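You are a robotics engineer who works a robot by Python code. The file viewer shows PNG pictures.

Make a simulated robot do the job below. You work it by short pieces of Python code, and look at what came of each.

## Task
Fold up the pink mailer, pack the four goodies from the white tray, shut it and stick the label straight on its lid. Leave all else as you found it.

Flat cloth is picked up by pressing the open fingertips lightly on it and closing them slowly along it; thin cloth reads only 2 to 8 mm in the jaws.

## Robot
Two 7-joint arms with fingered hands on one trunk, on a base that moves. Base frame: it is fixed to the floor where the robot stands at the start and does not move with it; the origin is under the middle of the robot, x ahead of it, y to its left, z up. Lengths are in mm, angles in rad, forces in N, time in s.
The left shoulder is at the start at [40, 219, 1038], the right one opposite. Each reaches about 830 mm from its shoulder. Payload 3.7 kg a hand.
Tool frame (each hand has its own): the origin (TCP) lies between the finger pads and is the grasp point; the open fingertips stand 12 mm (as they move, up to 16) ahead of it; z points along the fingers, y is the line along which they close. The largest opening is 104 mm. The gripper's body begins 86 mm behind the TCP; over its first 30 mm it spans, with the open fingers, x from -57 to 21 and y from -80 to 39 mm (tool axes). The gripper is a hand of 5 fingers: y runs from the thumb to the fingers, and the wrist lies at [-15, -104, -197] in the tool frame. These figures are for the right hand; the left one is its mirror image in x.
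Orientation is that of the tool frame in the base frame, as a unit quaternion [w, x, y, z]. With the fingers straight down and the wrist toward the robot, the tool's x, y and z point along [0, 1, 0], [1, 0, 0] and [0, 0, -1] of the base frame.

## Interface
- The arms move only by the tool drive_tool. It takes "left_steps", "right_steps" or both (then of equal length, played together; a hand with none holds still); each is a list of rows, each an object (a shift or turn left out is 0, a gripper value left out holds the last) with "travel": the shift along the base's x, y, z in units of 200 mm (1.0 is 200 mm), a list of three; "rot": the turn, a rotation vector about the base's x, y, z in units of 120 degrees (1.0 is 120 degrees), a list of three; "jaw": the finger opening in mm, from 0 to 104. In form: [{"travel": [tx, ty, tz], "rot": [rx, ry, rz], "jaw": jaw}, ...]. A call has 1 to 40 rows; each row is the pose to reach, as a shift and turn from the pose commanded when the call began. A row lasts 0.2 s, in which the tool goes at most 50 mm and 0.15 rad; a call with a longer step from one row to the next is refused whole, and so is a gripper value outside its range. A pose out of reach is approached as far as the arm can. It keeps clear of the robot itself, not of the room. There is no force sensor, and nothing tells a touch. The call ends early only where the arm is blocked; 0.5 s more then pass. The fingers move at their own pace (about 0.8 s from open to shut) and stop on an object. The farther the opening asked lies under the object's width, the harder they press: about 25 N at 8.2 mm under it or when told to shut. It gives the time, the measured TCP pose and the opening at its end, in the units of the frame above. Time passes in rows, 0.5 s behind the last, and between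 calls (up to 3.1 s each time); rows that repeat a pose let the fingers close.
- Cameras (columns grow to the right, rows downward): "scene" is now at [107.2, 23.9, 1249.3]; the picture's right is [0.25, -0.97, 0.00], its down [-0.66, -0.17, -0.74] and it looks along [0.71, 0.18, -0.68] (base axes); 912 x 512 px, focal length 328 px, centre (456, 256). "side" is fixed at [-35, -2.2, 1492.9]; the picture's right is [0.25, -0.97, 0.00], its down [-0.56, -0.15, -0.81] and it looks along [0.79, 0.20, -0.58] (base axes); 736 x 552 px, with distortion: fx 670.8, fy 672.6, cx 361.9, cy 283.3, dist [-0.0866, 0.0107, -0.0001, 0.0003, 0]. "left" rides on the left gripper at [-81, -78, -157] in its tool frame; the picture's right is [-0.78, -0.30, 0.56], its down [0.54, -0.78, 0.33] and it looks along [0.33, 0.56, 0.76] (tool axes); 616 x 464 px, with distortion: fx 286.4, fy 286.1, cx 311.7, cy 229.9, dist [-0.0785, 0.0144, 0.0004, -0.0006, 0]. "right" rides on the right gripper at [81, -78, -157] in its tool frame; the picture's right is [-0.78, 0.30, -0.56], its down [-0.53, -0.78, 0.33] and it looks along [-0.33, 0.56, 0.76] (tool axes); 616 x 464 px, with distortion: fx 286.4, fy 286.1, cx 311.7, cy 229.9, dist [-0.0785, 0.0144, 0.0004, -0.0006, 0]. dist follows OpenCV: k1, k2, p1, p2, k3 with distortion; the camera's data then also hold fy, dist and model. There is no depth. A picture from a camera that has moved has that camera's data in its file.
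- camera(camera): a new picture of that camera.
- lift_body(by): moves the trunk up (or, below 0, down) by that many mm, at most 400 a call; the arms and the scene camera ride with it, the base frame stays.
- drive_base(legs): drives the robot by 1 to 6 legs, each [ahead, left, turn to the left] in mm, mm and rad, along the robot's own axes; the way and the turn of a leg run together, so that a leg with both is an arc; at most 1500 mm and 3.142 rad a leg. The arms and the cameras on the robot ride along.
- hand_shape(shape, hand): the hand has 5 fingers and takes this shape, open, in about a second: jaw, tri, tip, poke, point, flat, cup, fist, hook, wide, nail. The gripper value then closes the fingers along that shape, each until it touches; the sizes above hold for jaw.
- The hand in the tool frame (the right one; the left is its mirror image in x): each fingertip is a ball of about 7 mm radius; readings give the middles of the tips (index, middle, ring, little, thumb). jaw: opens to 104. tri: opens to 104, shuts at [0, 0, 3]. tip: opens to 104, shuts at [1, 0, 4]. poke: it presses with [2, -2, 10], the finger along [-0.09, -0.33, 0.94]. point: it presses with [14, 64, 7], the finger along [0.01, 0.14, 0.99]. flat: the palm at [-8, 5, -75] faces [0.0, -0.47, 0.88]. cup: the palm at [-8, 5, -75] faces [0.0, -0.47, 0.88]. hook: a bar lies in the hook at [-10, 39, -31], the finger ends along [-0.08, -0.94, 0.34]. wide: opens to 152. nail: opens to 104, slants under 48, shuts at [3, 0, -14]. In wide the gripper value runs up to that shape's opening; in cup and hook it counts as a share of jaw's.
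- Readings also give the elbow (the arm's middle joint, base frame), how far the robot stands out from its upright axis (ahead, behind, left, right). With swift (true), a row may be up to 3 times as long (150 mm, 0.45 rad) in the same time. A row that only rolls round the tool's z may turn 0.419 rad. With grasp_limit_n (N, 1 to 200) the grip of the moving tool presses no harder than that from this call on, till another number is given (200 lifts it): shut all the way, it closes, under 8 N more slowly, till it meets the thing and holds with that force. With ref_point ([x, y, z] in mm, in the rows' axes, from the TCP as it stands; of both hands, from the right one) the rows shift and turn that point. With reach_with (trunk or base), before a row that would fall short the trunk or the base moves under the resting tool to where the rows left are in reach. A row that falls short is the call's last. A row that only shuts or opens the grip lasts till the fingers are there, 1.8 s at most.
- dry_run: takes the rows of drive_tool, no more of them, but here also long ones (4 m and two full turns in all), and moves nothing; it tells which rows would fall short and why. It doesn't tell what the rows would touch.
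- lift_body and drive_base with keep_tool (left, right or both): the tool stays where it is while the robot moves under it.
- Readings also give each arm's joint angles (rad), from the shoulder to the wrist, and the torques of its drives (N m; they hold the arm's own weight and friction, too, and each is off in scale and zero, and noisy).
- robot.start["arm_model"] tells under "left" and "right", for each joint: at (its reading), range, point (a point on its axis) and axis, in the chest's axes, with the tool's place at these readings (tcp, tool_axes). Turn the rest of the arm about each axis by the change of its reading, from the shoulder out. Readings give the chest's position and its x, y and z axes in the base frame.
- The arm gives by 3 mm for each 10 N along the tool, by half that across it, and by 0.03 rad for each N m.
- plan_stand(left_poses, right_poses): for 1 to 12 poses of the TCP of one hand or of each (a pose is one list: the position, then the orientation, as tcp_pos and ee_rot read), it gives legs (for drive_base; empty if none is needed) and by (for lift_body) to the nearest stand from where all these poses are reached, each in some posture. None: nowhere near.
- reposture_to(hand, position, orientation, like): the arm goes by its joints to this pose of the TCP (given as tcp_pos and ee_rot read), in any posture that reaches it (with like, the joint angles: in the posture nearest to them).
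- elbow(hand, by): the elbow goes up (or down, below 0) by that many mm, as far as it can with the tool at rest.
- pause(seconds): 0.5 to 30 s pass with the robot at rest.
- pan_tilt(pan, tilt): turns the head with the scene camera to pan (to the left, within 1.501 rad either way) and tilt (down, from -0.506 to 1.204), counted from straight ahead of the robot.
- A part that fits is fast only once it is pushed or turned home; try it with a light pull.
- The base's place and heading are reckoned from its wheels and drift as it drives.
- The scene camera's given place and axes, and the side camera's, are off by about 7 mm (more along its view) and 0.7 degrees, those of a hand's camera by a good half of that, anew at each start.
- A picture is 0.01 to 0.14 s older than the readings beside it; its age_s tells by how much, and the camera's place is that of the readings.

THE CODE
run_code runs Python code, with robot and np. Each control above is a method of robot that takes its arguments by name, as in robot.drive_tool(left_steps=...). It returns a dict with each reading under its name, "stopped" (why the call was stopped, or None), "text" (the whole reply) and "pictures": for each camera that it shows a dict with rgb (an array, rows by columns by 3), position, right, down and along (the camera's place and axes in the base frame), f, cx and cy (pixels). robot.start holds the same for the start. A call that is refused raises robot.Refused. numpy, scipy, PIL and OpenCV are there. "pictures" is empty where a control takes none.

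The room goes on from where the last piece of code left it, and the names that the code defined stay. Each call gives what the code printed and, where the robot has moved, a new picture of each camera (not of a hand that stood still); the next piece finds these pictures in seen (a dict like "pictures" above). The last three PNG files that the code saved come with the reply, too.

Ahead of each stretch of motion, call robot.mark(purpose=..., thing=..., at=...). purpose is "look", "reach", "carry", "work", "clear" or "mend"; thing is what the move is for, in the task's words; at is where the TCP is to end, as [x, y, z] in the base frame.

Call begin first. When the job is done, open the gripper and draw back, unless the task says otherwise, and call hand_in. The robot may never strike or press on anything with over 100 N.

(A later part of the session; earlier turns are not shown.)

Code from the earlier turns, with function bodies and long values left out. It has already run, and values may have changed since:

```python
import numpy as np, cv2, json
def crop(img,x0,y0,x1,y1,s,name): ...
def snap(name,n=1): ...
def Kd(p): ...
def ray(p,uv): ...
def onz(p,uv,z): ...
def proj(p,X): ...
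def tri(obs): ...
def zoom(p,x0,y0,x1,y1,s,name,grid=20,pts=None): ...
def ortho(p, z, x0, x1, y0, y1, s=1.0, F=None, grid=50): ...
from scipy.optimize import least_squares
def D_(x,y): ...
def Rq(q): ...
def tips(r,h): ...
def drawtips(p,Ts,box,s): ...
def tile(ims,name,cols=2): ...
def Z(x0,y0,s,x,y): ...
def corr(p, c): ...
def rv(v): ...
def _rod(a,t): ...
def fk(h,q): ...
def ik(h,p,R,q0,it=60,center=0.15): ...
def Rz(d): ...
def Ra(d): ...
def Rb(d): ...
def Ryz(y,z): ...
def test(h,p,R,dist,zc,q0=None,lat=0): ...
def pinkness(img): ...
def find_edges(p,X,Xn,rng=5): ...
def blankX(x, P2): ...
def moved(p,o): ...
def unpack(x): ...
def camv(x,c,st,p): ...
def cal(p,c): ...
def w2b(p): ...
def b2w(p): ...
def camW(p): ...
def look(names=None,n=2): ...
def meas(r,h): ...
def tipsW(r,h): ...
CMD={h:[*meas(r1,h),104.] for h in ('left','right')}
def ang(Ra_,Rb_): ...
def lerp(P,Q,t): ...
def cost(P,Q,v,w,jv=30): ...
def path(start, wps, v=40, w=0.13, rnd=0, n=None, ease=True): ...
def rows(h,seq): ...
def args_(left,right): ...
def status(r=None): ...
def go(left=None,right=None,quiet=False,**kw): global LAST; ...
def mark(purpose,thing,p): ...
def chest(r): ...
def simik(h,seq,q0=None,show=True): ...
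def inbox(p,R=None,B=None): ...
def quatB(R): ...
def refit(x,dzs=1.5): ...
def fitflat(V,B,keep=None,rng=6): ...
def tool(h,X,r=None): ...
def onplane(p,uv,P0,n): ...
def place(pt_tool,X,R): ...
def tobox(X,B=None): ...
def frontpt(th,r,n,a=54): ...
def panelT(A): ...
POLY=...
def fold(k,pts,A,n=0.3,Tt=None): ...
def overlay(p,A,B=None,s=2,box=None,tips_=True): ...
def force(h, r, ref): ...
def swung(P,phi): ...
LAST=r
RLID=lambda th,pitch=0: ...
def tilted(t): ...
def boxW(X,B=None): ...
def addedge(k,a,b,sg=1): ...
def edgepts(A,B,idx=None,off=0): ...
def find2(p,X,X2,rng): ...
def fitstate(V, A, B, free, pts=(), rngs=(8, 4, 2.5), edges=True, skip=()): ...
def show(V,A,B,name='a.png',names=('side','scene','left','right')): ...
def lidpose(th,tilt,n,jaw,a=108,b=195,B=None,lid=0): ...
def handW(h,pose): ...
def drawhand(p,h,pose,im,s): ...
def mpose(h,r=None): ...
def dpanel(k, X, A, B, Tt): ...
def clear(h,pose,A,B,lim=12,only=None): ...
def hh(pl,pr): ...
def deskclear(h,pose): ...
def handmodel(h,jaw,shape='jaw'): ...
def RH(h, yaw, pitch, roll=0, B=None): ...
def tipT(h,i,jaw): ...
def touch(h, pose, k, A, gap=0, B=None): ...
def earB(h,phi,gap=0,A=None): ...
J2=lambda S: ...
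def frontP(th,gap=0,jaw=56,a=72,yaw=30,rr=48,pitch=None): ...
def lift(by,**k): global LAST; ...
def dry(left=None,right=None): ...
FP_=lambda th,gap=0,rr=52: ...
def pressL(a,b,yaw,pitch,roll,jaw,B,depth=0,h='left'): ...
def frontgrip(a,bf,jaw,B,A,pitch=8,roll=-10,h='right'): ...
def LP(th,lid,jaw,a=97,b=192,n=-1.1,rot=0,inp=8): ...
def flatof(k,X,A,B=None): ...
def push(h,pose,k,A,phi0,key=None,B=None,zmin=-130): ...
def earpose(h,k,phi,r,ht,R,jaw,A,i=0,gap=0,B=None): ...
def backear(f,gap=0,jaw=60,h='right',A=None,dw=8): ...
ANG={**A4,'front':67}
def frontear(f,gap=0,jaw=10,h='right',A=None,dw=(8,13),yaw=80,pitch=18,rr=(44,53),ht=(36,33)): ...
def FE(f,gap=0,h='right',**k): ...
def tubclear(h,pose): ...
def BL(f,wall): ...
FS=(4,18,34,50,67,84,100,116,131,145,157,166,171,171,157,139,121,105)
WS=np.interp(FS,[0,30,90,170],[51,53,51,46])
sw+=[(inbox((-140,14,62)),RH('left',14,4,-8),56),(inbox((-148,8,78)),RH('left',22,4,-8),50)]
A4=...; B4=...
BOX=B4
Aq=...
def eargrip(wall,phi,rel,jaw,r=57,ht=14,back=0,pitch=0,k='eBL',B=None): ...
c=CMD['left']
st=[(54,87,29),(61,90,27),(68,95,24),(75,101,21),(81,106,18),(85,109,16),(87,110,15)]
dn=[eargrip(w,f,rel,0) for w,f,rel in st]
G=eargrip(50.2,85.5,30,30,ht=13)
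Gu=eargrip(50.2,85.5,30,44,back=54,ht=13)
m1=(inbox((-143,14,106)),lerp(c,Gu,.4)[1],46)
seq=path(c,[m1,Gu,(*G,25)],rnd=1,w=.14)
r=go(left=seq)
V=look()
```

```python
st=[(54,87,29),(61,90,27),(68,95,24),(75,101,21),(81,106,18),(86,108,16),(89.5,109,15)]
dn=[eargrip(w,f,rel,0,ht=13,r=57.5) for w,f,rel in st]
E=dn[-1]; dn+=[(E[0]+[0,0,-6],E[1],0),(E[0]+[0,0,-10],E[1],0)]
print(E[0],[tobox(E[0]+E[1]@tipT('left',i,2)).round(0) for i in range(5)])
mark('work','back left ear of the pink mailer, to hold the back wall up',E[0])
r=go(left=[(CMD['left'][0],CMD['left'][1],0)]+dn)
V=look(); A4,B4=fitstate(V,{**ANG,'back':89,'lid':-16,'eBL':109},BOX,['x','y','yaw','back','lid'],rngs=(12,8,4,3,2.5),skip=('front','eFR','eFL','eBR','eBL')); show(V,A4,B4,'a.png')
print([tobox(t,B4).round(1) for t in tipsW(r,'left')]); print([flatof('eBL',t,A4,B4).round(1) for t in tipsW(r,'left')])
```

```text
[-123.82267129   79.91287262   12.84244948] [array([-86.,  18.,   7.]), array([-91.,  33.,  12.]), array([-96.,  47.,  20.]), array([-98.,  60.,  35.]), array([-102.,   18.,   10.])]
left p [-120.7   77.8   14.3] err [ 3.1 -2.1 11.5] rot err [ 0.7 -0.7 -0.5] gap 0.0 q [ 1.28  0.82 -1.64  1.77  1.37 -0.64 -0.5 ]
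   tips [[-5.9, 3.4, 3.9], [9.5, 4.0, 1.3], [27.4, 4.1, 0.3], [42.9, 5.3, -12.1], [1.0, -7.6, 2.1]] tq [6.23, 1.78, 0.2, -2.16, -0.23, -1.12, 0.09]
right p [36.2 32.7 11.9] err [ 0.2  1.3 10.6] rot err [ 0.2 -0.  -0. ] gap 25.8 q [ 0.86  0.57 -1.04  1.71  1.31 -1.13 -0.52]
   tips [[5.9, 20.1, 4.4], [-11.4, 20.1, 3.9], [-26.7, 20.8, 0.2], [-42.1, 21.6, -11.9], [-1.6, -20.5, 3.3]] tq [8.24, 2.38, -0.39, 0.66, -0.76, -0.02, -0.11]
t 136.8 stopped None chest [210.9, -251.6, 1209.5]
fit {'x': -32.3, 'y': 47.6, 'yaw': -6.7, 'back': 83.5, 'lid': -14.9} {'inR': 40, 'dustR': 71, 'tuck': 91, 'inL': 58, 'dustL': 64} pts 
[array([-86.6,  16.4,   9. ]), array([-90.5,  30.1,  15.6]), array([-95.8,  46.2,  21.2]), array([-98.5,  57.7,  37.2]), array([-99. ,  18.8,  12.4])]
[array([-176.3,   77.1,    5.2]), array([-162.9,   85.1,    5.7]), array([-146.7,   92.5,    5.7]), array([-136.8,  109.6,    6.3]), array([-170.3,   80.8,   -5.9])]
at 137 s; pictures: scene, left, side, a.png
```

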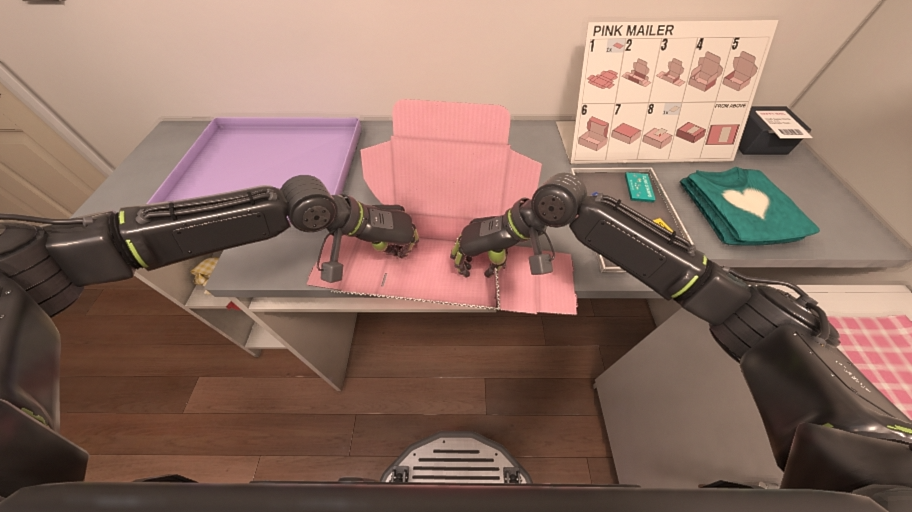

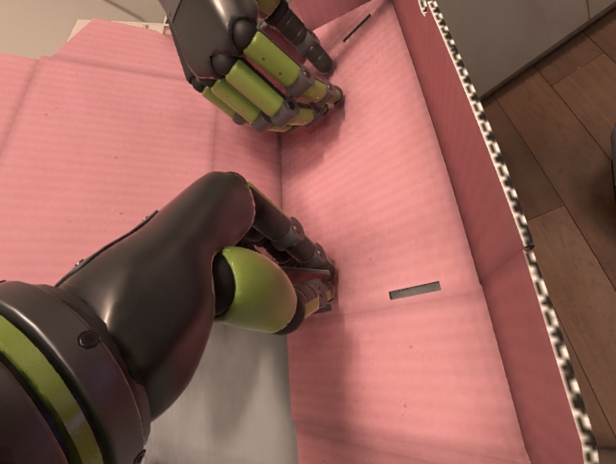

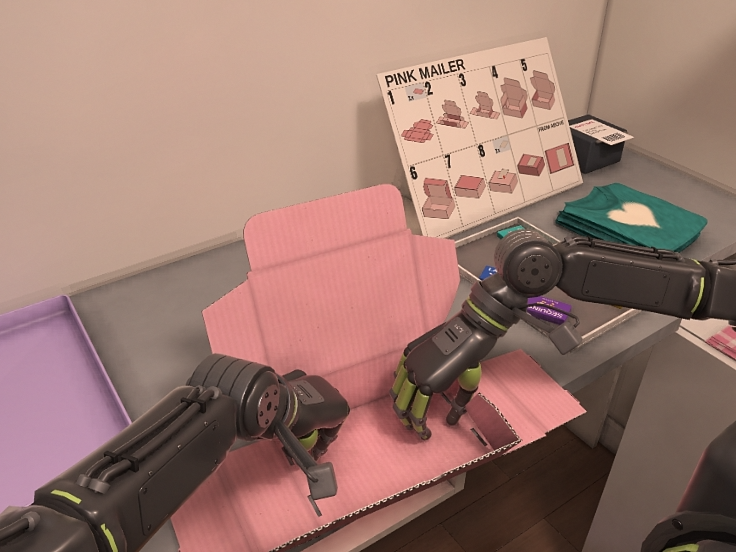

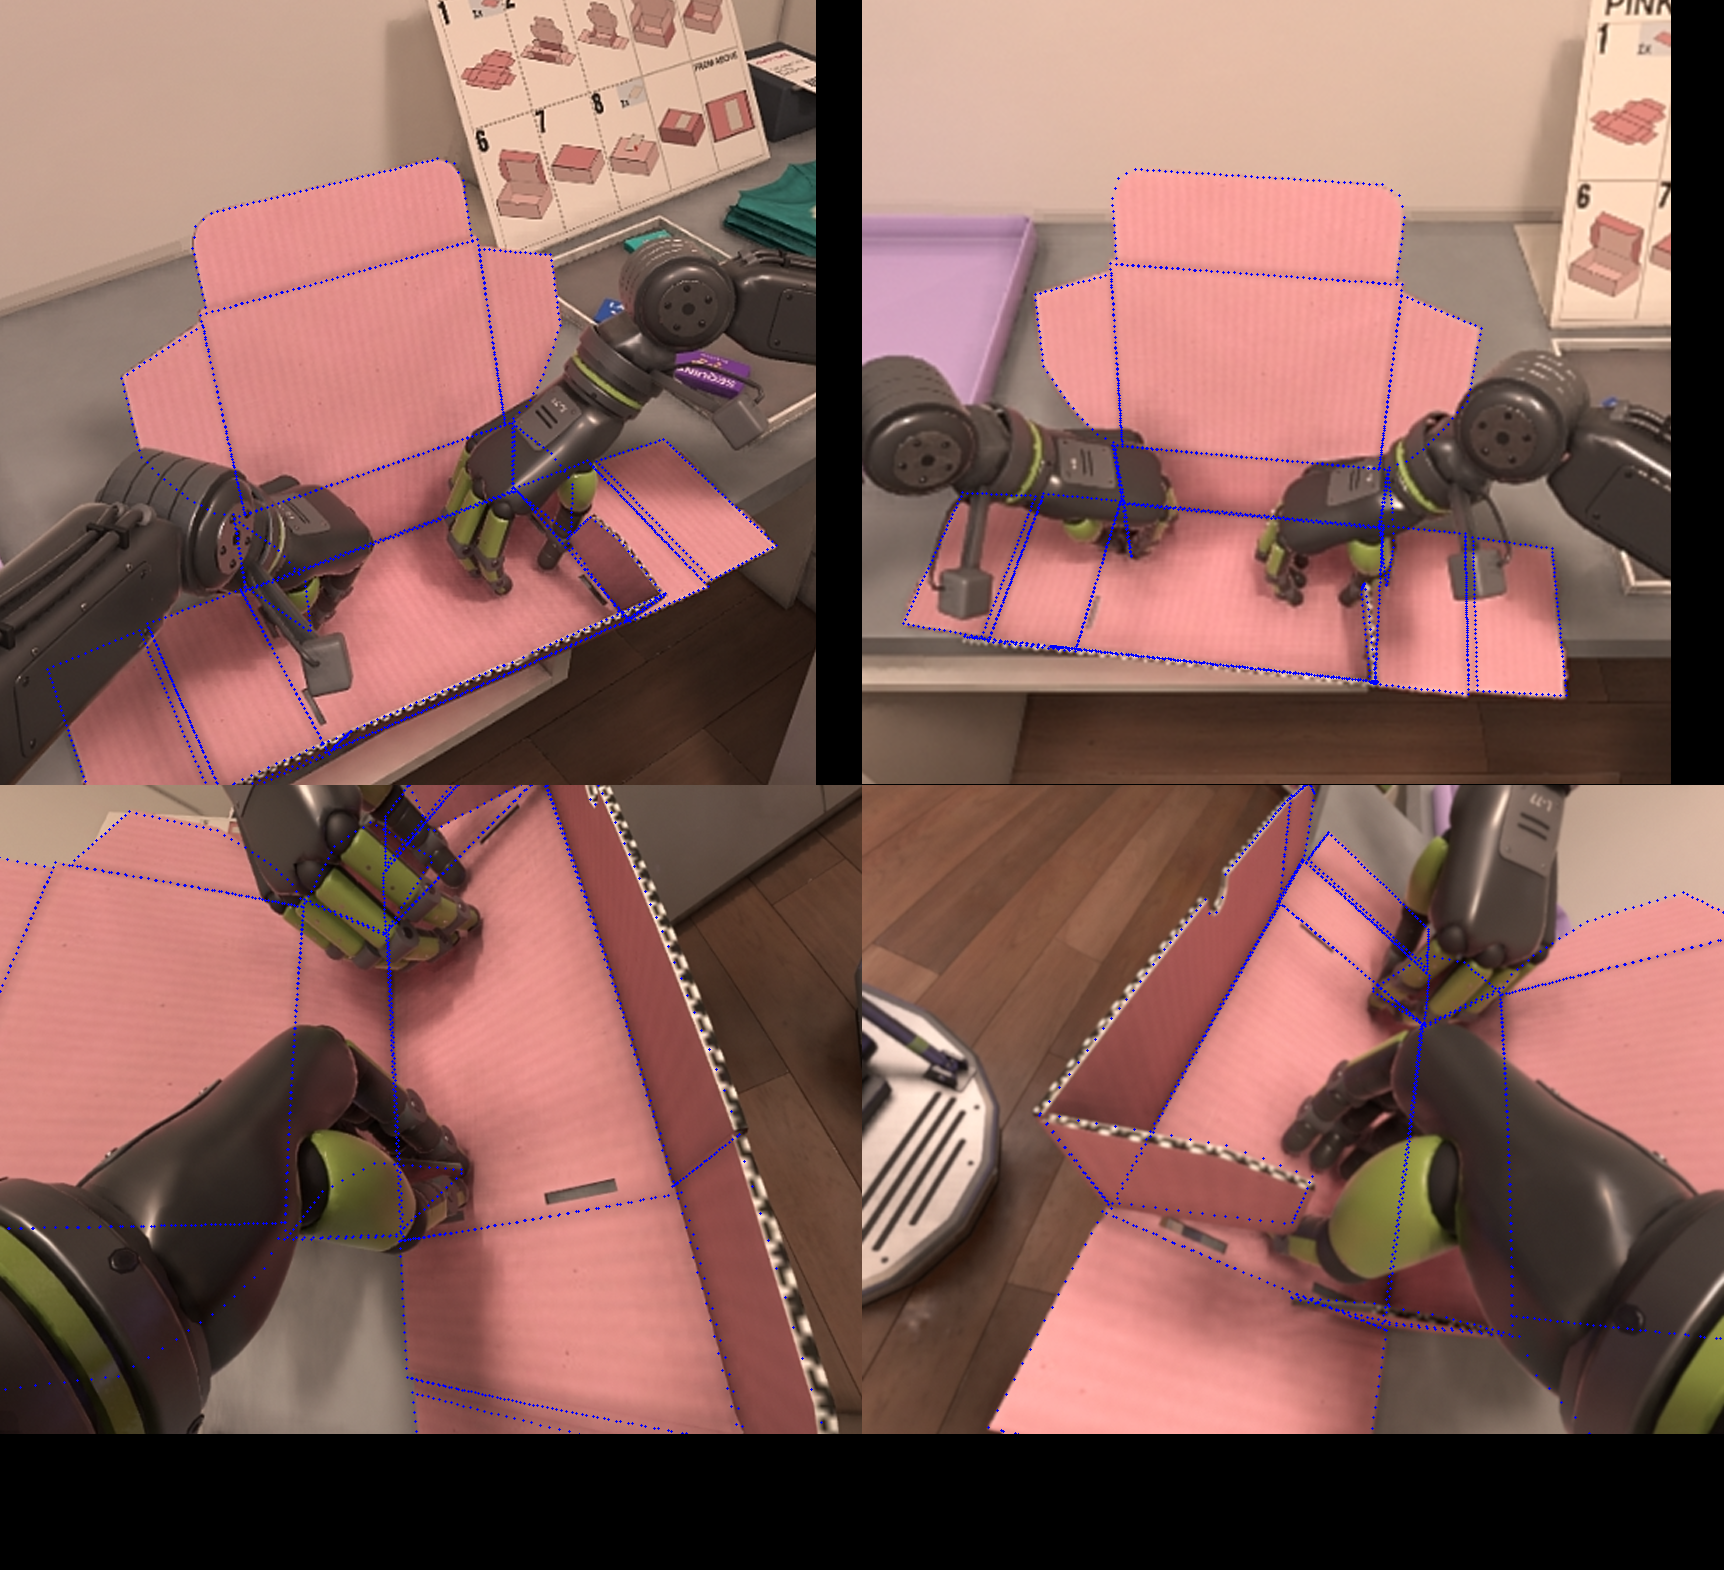

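```python
BOX=B4; ANG={**A4,'eBL':109,'eFR':90}
tile([cv2.resize(V['side']['rgb'][335:425,495:600],None,fx=8,fy=8,interpolation=cv2.INTER_CUBIC),cv2.resize(V['scene']['rgb'][240:330,520:625],None,fx=8,fy=8,interpolation=cv2.INTER_CUBIC)],'a.png')
q0=np.array(LAST['right_joint angles'])
for yaw,pitch,roll,jaw in [(50,72,0,104),(45,80,0,104),(60,70,0,104),(40,65,0,104),(50,62,0,104),(50,70,-20,104),(60,70,-35,90),(60,75,-50,70)]:
    R=RH('right',yaw,pitch,0)@rv(np.array([0,0,np.radians(roll)]))
    P=(place(tipT('right',0,jaw),inbox((230,-54,-13)),R),R,jaw)
    seq=path(CMD['right'],[(inbox((200,-40,110)),lerp(CMD['right'],P,.5)[1],jaw),P],w=.14)
    print((yaw,pitch,roll,jaw),tobox(P[0]).round(0),clear('right',P,ANG,BOX,lim=8),deskclear('right',P),'x_z',R[2,0].round(2)); o=simik('right',seq); print('   ',o[-1][4].round(0)[[3,5]].tolist())
print(robot.start['arm_model']['right'] if False else [j['range'] for j in robot.start['arm_model']['right']['joints']] if 'joints' in robot.start['arm_model']['right'] else robot.start['arm_model']['right'].keys())
```

```text
(50, 72, 0, 104) [251. -64. -68.] {'inR': (-8.8, (-11, 65, -13))} (5.6, (-27, 59, 0)) x_z 0.0
right max err 0.0 0.000 min margin 0.39 at row 4 [ 0.25  1.18 -0.55  2.13  1.91 -0.49 -0.98] end [-0.22  0.11  0.39  1.29  2.23 -1.4  -2.11]
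    [[257.0, -424.0, 36.0], [371.0, -194.0, -106.0]]
(45, 80, 0, 104) [244. -60. -70.] {'inR': (-7.1, (-11, 64, -19))} (8.1, (-27, 59, 0)) x_z 0.0
right max err 0.0 0.000 min margin 0.36 at row 5 [-0.06  1.16 -0.28  2.15  2.13 -0.41 -1.27] end [-0.16  0.01  0.47  1.15  2.26 -1.52 -2.23]
    [[228.0, -405.0, 31.0], [347.0, -197.0, -139.0]]
(60, 70, 0, 104) [254. -61. -67.] {'inR': (-8.9, (-11, 65, -13))} (-1.3, (-43, 61, -19)) x_z 0.0
right max err 0.0 0.000 min margin 0.45 at row 4 [ 0.28  1.13 -0.52  2.07  1.98 -0.63 -1.05] end [-0.15  0.23  0.3   1.21  2.23 -1.48 -2.05]
    [[294.0, -399.0, 40.0], [399.0, -162.0, -98.0]]
(40, 65, 0, 104) [253. -72. -65.] {'inR': (-7.7, (-11, 65, -13))} (10.4, (-27, 59, 0)) x_z 0.0
right max err 0.0 0.000 min margin 0.30 at row 5 [ 0.02  1.28 -0.47  2.21  1.94 -0.2  -1.04] end [-0.38  0.03  0.39  1.55  2.18 -1.14 -2.09]
    [[233.0, -473.0, 46.0], [346.0, -231.0, -76.0]]
(50, 62, 0, 104) [258. -69. -63.] {'inR': (-7.0, (-11, 65, -13))} (5.4, (-27, 59, 0)) x_z 0.0
right max err 0.0 0.000 min margin 0.36 at row 4 [ 0.34  1.21 -0.61  2.15  1.78 -0.51 -0.8 ] end [-0.34  0.19  0.32  1.5   2.18 -1.19 -1.99]
    [[282.0, -457.0, 47.0], [380.0, -203.0, -63.0]]
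(50, 70, -20, 104) [263. -48. -62.] {'inR': (-8.1, (-27, 59, 0))} (4.2, (-27, 59, 0)) x_z -0.32
right max err 0.0 0.000 min margin 0.39 at row 4 [ 0.31  1.19 -0.58  2.13  1.91 -0.55 -1.1 ] end [-0.14  0.25  0.31  1.25  2.19 -1.48 -2.32]
    [[300.0, -398.0, 41.0], [409.0, -155.0, -82.0]]
(60, 70, -35, 90) [262. -32. -48.] {'inR': (-7.9, (-11, 54, -1))} (-7.5, (0, -51, 3)) x_z -0.54
right max err 0.0 0.000 min margin 0.35 at row 9 [ 0.05  0.43  0.12  1.1   2.18 -1.65 -2.48] end [ 0.05  0.43  0.12  1.1   2.18 -1.65 -2.48]
    [[348.0, -339.0, 60.0], [437.0, -84.0, -53.0]]
(60, 75, -50, 70) [256. -28. -34.] {'inR': (-7.3, (-11, 43, 4))} (-9.8, (0, -48, -22)) x_z -0.74
right max err 0.0 0.000 min margin 0.27 at row 10 [ 0.11  0.44  0.09  1.09  2.14 -1.74 -2.69] end [ 0.11  0.44  0.09  1.09  2.14 -1.74 -2.69]
    [[352.0, -322.0, 64.0], [437.0, -60.0, -36.0]]
dict_keys(['at', 'range', 'point', 'axis', 'slides', 'tcp', 'tool_axes'])
at 137 s; pictures: a.png
```

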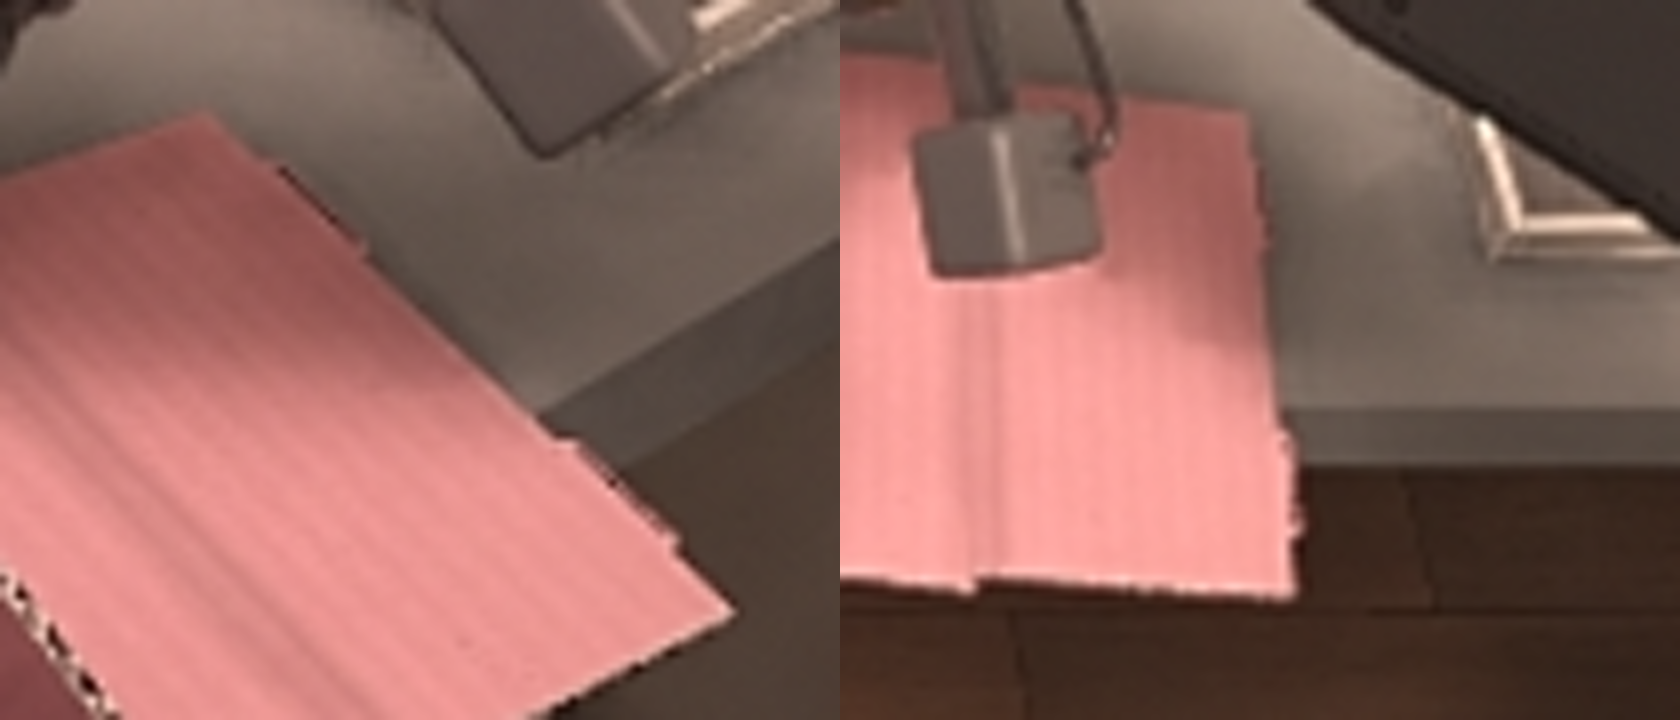

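```python
def chainA(h,psi,beta,A=None):
    S='R' if h=='right' else 'L'; return {**(A or ANG),'out'+S:psi,'in'+S:beta}
def onein(h,psi,beta,s,b,yaw,pitch,jaw,gap=0):
    S='R' if h=='right' else 'L'; sa=1 if h=='right' else -1; A=chainA(h,psi,beta); R=RH(h,yaw,pitch,0)
    X=boxW(fold('in'+S,(sa*(191+s),b),A,n=-9.4))[0]
    return touch(h,(place(tipT(h,0,jaw),X,R),R,jaw),'in'+S,A,gap=gap)
def two(h,psi,beta,s,rt,b,yaw,gi=0,gt=0):
    # index tip on the inner panel, thumb tip on the outer wall
    S='R' if h=='right' else 'L'; sa=1 if h=='right' else -1; A=chainA(h,psi,beta)
    Xi=fold('in'+S,(sa*(191+s),b),A,n=-9.4-gi)[0]; Xt=fold('out'+S,(sa*(115+rt),b),A,n=-9.7-gt)[0]
    def mk(x):
        R=RH(h,yaw,x[0],0); return (place(tipT(h,0,x[1]),boxW(Xi),R),R,x[1])
    def res(x):
        P=mk(x); return (tobox(P[0]+P[1]@tipT(h,4,x[1]))-Xt)[[0,2]]
    x=least_squares(res,[45,50]).x; return mk(x),x
h='right'
st1=[(0,0,-52,45,68,104),(7,7,-52,46,68,104),(15,15,-51,48,69,100),(24,24,-49,52,70,90),(33,34,-45,58,71,78),(42,46,-40,65,72,66)]
seq1=[onein(h,a,b_,39,c_,d,e,f) for a,b_,c_,d,e,f in st1]
st2=[(51,58,-34,72,36),(60,66,-28,78,42),(69,70,-24,82,46),(78,70,-20,85,48),(86,70,-18,88,48),(90,74,-18,88,48),(90,82,-18,88,48)]
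seq2=[]
for a,b_,c_,d,rt in st2:
    P,x=two(h,a,b_,42,rt,c_,d); seq2.append(P); print(a,b_,x.round(0))
for s_,P in zip(st1+st2,seq1+seq2):
    print(s_[:2],tobox(P[0]).round(0),round(P[2]),clear(h,P,chainA(h,*s_[:2]),BOX,lim=8),deskclear(h,P)[0],round(hh(mpose('left'),P)))
```

```text
51 58 [99. 68.]
60 66 [82. 61.]
69 70 [68. 57.]
78 70 [58. 56.]
86 70 [50. 56.]
90 74 [43. 55.]
90 82 [38. 54.]
(0, 0) [254. -66. -79.] 104 {'inR': (0.0, (-11, 64, -25))} 6.4 286
(7, 7) [256. -66. -51.] 104 {'inR': (0.0, (-11, 64, -19))} 7.3 284
(15, 15) [250. -63. -21.] 100 {'inR': (-0.0, (-11, 64, -13))} 28.9 275
(24, 24) [237. -58.   8.] 90 {'inR': (0.0, (6, 51, 4))} 40.1 264
(33, 34) [221. -50.  33.] 78 {'inR': (-0.0, (6, 47, 4))} 28.1 247
(42, 46) [197. -42.  54.] 66 {'inR': (0.0, (6, 39, 4))} 20.5 225
(51, 58) [154. -28.  62.] 68 {'outR': (0.3, (0, -41, 3)), 'inR': (0.3, (6, 41, 4))} 2.1 190
(60, 66) [142. -24.  69.] 61 {'outR': (-0.0, (0, -37, 3)), 'inR': (0.1, (6, 37, 4))} -2.4 177
(69, 70) [130. -21.  73.] 57 {'outR': (-0.1, (0, -35, 3)), 'inR': (0.0, (6, 35, 4))} 10.9 158
(78, 70) [119. -16.  76.] 56 {'outR': (0.4, (0, -35, 3)), 'inR': (0.3, (6, 35, 4))} 38.6 140
(86, 70) [108. -13.  75.] 56 {'eFR': (7.3, (0, -35, 3)), 'outR': (0.3, (0, -35, 3)), 'inR': (0.3, (6, 35, 4))} 41.2 125
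(90, 74) [102. -13.  73.] 55 {'eFR': (4.6, (0, -35, 3)), 'outR': (0.6, (0, -35, 3)), 'inR': (0.5, (6, 35, 4))} 41.8 116
(90, 82) [100. -13.  71.] 54 {'eFR': (3.9, (0, -33, 3)), 'outR': (-0.3, (0, -33, 3)), 'inR': (-0.1, (6, 33, 4))} 42.5 111
at 137 s; pictures: none, as the robot has not moved
```

```python
st1=[(0,0,-52,45,68,104),(7,7,-52,46,68,104),(15,15,-51,48,68,100),(24,24,-49,52,68,92),(33,34,-45,58,68,82),(42,46,-40,65,68,70),(48,62,-35,72,67,58)]
seq1=[onein(h,a,b_,39 if a<45 else 42,c_,d,e,f) for a,b_,c_,d,e,f in st1]
st2=[(54,78,-30,78,57),(63,81,-25,83,56),(72,78,-21,86,54),(81,74,-18,88,52),(88,73,-18,88,50)]
seq2=[]
for a,b_,c_,d,rt in st2:
    P,x=two(h,a,b_,45,rt,c_,d); seq2.append(P); print(a,b_,x.round(0))
for s_,P in zip(st1+st2,seq1+seq2):
    print(s_[:2],tobox(P[0]).round(0),round(P[2]),clear(h,P,chainA(h,*s_[:2]),BOX,lim=8),deskclear(h,P)[0],round(hh(mpose('left'),P)))
S0=(seq1[0][0]+[0,0,-6],seq1[0][1],104); Sout=(inbox(tobox(S0[0])+[24,-30,-2]),S0[1],104)
c=CMD['right']
m0=(c[0]+[0,0,40],c[1],24); m1=(inbox((84,-10,92)),lerp(c,S0,.12)[1],30); m2=(inbox((215,-70,92)),lerp(c,S0,.55)[1],60); m3=(inbox((288,-104,-10)),lerp(c,S0,.9)[1],100)
seq=path(c,[m0,m1,m2,m3,Sout,(*S0,25)],rnd=2,w=.14,v=45)
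for s in seq: print(tobox(s[0]).round(0),round(s[2]),clear('right',s,ANG,BOX,lim=12),deskclear('right',s)[0])
o=simik('right',seq+seq1+seq2); dry(right=seq+seq1+seq2)
```

```text
54 78 [70. 52.]
63 81 [59. 52.]
72 78 [54. 53.]
81 74 [49. 55.]
88 73 [44. 57.]
(0, 0) [254. -66. -79.] 104 {'inR': (0.0, (-11, 64, -25))} 6.4 286
(7, 7) [256. -66. -51.] 104 {'inR': (0.0, (-11, 64, -19))} 7.3 284
(15, 15) [251. -64. -21.] 100 {'inR': (-0.0, (-11, 64, -13))} 28.7 276
(24, 24) [239. -59.   7.] 92 {'inR': (-0.0, (6, 53, 4))} 43.3 264
(33, 34) [222. -52.  32.] 82 {'inR': (0.0, (6, 47, 4))} 31.2 247
(42, 46) [201. -43.  53.] 70 {'inR': (-0.0, (6, 43, 4))} 21.6 225
(48, 62) [176. -35.  69.] 58 {'inR': (0.0, (6, 35, 4))} 31.4 202
(54, 78) [148. -27.  72.] 52 {'outR': (0.4, (0, -33, 3)), 'spR': (7.0, (0, -33, 3)), 'inR': (0.4, (6, 33, 4))} 20.7 177
(63, 81) [135. -22.  75.] 52 {'outR': (0.4, (0, -33, 3)), 'spR': (7.8, (0, -33, 3)), 'inR': (0.3, (6, 33, 4))} 38.4 159
(72, 78) [123. -17.  77.] 53 {'outR': (-0.3, (0, -33, 3)), 'inR': (0.0, (6, 33, 4))} 43.2 144
(81, 74) [112. -13.  78.] 55 {'outR': (0.6, (0, -35, 3)), 'inR': (0.4, (6, 35, 4))} 43.7 129
(88, 73) [103. -13.  76.] 57 {'eFR': (6.1, (0, -35, 3)), 'outR': (0.0, (0, -35, 3)), 'inR': (0.1, (6, 35, 4))} 44.0 118
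[70. -8. 24.] 25 {'eFR': (0.8, (0, -33, -17)), 'eBR': (10.7, (-1, -42, -41))} 14.7
[77. -9. 67.] 27 {'eFR': (11.3, (0, -28, -7))} 57.1
[100. -18.  86.] 33 {'eFR': (8.1, (0, -23, 3))} 73.0
[129. -30.  91.] 40 {} 74.7
[159. -44.  92.] 47 {} 74.4
[189. -58.  87.] 55 {} 73.0
[216. -70.  75.] 64 {} 71.2
[240. -82.  55.] 74 {} 72.6
[262. -92.  26.] 86 {} 71.3
[279. -99. -10.] 96 {} 54.6
[ 282. -100.  -53.] 102 {'inR': (3.3, (-11, 59, 4))} 41.3
[275. -93. -78.] 104 {} 34.9
[261. -76. -85.] 104 {'inR': (9.2, (-11, 64, -19))} 16.8
[254. -66. -85.] 104 {'inR': (5.5, (-11, 63, -31))} 6.4
right max err 0.0 0.000 min margin 0.30 at row 5 [ 0.2   1.27 -0.63  2.22  1.82 -0.31 -0.91] end [ 0.28  0.38 -0.17  1.7   1.73 -1.29 -1.17]
26 rows: every row is in reach
at 137 s; pictures: scene, side
```

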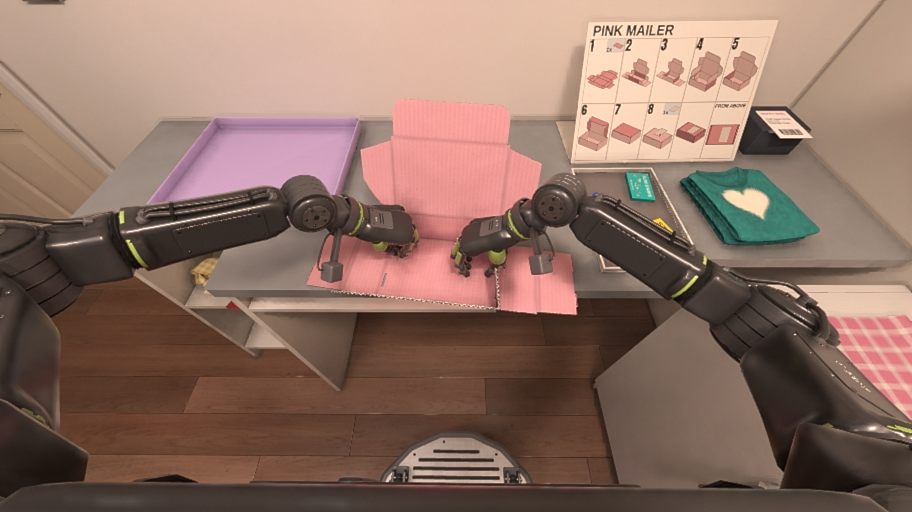

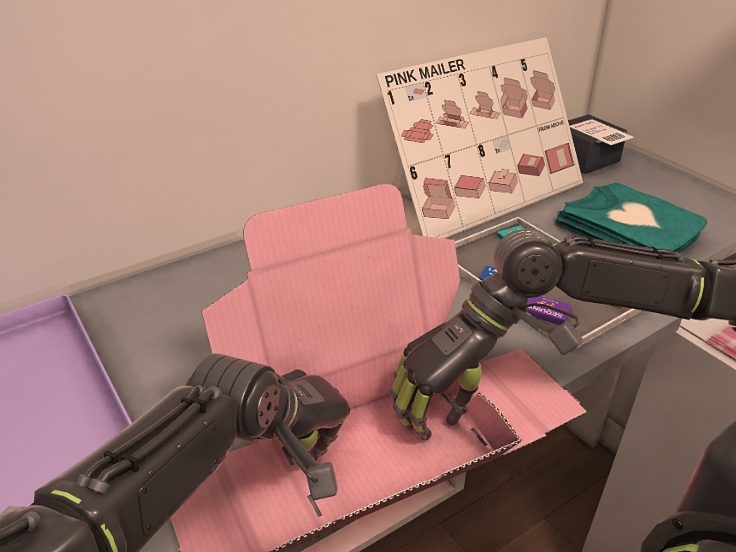

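```python
S0=(seq1[0][0]+[-2,-2,-6],seq1[0][1],104); Sout=(inbox(tobox(S0[0])+[34,-38,-6]),S0[1],104)
m1=(inbox((82,-9,100)),lerp(c,S0,.1)[1],28); m3=(inbox((298,-112,-10)),lerp(c,S0,.9)[1],100)
seq=path(c,[m0,m1,m2,m3,Sout,(*S0,25)],rnd=2,w=.14,v=45)
cl=[min([v[0] for v in clear('right',s,ANG,BOX,lim=14).values()]+[14]) for s in seq]; print(cl,[deskclear('right',s)[0] for s in seq])
if min(cl[1:])>4.5:
    mark('reach','right side flap of the pink mailer',S0[0])
    r=go(right=seq)
    V=look(); A4,B4=fitstate(V,ANG,BOX,['x','y','yaw','back','lid'],rngs=(8,4,3,2.5),skip=('front','eFR','eFL','eBR','eBL')); show(V,A4,B4,'a.png')
    print(clear('right',mpose('right'),A4,B4,lim=25),deskclear('right',mpose('right')))
```

```text
[0.7, 13.4, 11.0, 14, 14, 14, 14, 14, 14, 14, 14, 14, 14, 9.4, 4.8] [14.3, 56.8, 78.6, 80.8, 78.4, 75.6, 73.0, 73.4, 79.4, 66.4, 54.8, 49.2, 37.6, 18.2, 8.4]
left p [-120.4   78.2   14.3] err [ 3.5 -1.7 11.5] rot err [ 0.7 -0.7 -0.5] gap 0.0 q [ 1.28  0.82 -1.64  1.78  1.38 -0.64 -0.5 ]
   tips [[-6.5, 3.1, 3.5], [9.5, 4.0, 1.3], [27.4, 4.1, 0.3], [41.7, 4.6, -13.4], [1.0, -7.6, 2.1]] tq [5.4, 1.76, 0.09, -1.62, -0.28, -1.08, 0.04]
right p [212.1 -50.4 -82.3] err [ 2.1 -0.8  2.5] rot err [ 0.2  0.2 -0.2] gap 96.6 q [-0.33  0.21  0.22  1.36  2.42 -1.19 -2.24]
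   tips [[6.0, 56.9, 3.1], [-10.9, 58.7, 3.9], [-27.9, 60.7, -0.2], [-42.8, 53.9, -17.4], [0.0, -58.8, 1.4]] tq [2.95, 4.12, 0.28, 4.07, 1.19, -0.45, 0.0]
t 141.2 stopped None chest [211.1, -251.0, 1207.3]
fit {'x': -32.3, 'y': 47.3, 'yaw': -6.7, 'back': 83.5, 'lid': -15.5} {'inR': 54, 'dustR': 104, 'tuck': 129, 'inL': 37, 'dustL': 48} pts 
{'inR': (4.9, (-11, 62, -30))} (10.6, (-27, 55, 0))
at 147 s; pictures: scene, right, side, a.png
```

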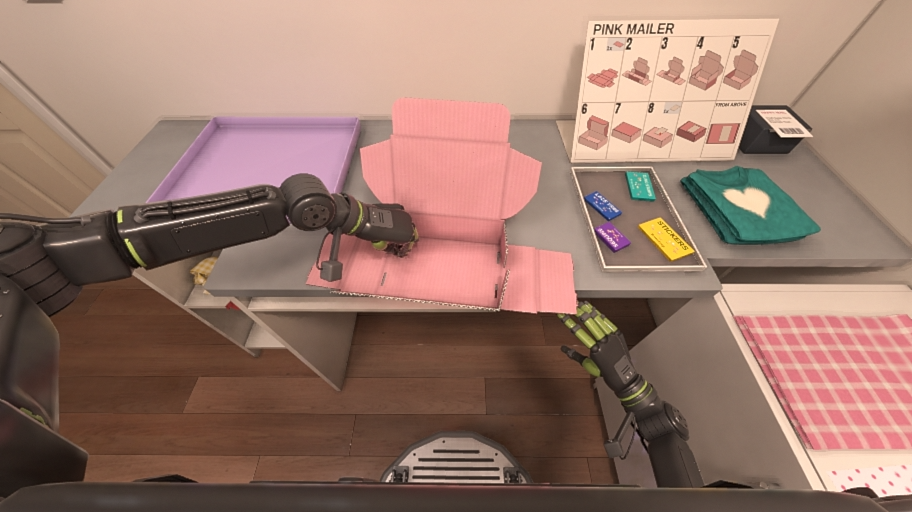

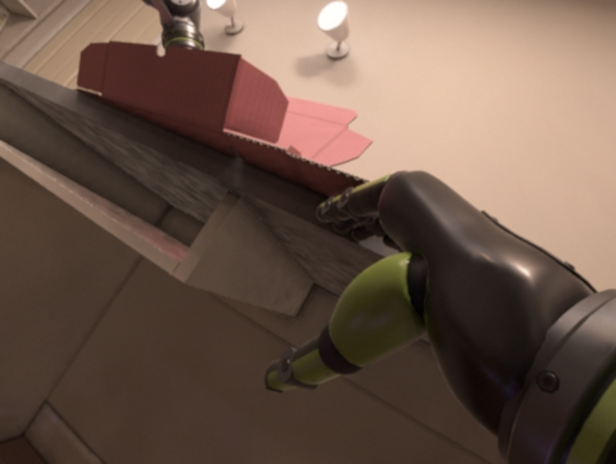

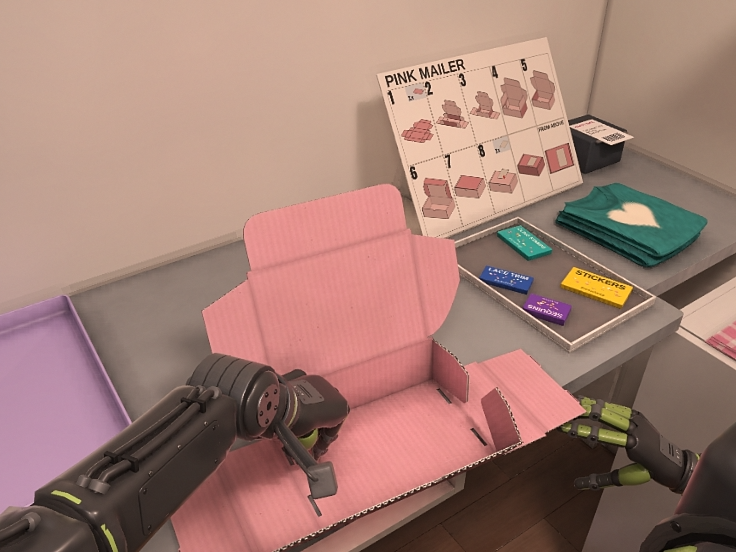

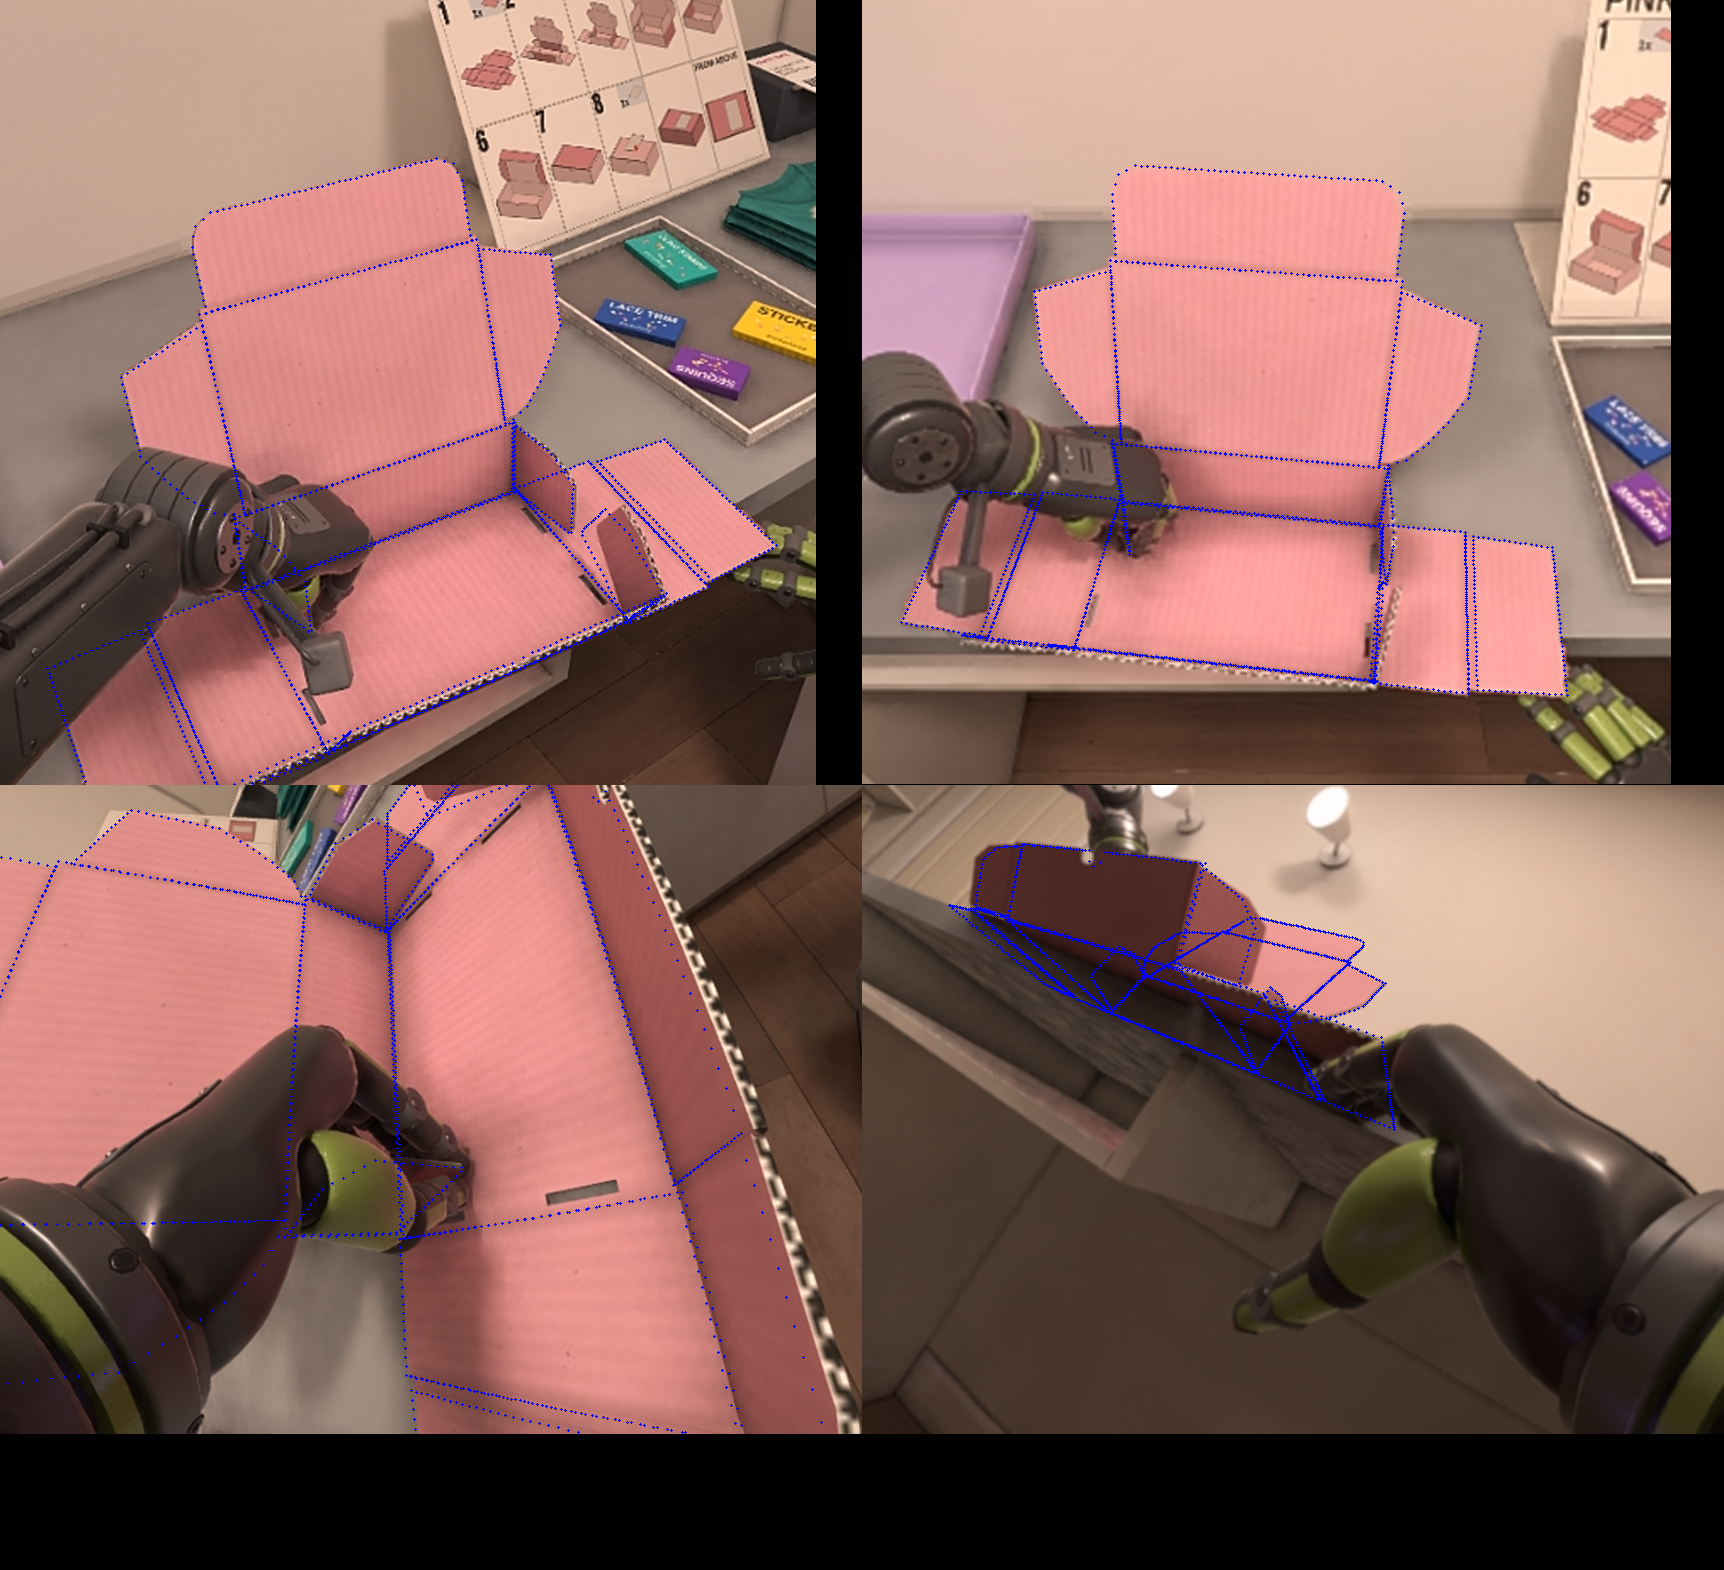

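```python
BOX=B4; ANG.update(back=A4['back'],lid=A4['lid'],eFR=76,front=61)
sq=[(p+[-2,0,-1],R,j) for p,R,j in seq1[1:]]
sq=[lerp(CMD['right'],sq[0],.45)]+sq
mark('work','right side flap of the pink mailer',seq2[-1][0])
r=go(right=sq)
V=look(); A4,B4=fitstate(V,chainA(h,48,62),BOX,['x','y','yaw','back','lid'],rngs=(8,4,3,2.5),skip=('front','eFR','eFL','eBR','eBL','inR','outR','spR')); show(V,A4,B4,'a.png')
```

```text
left p [-120.6   78.9   13.5] err [ 3.3 -1.  10.7] rot err [ 0.6 -0.7 -0.3] gap 0.0 q [ 1.29  0.82 -1.64  1.78  1.38 -0.64 -0.5 ]
   tips [[-6.5, 3.1, 3.5], [9.5, 4.0, 1.3], [27.4, 4.1, 0.3], [41.7, 4.6, -13.4], [1.0, -7.6, 2.1]] tq [5.72, 1.57, 0.25, -1.54, -0.29, -0.98, 0.06]
right p [139.7  -8.3  70.8] err [ 3.5 -0.8  3.2] rot err [-0.2  0.3  0.1] gap 58.7 q [-0.1   0.5  -0.03  1.71  2.34 -1.06 -1.7 ]
   tips [[7.2, 39.3, 3.2], [-10.6, 36.5, 4.6], [-27.8, 36.9, -0.4], [-43.1, 39.0, -12.2], [0.1, -36.9, 3.3]] tq [7.43, 5.23, 1.38, 4.19, 1.25, 0.15, 0.03]
t 150.5 stopped None chest [211.6, -250.6, 1206.8]
fit {'x': -32.8, 'y': 45.8, 'yaw': -6.9, 'back': 81.5, 'lid': -13.5} {'dustR': 75, 'tuck': 92, 'inL': 50, 'dustL': 47} pts
at 151 s; pictures: scene, right, side, a.png
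```

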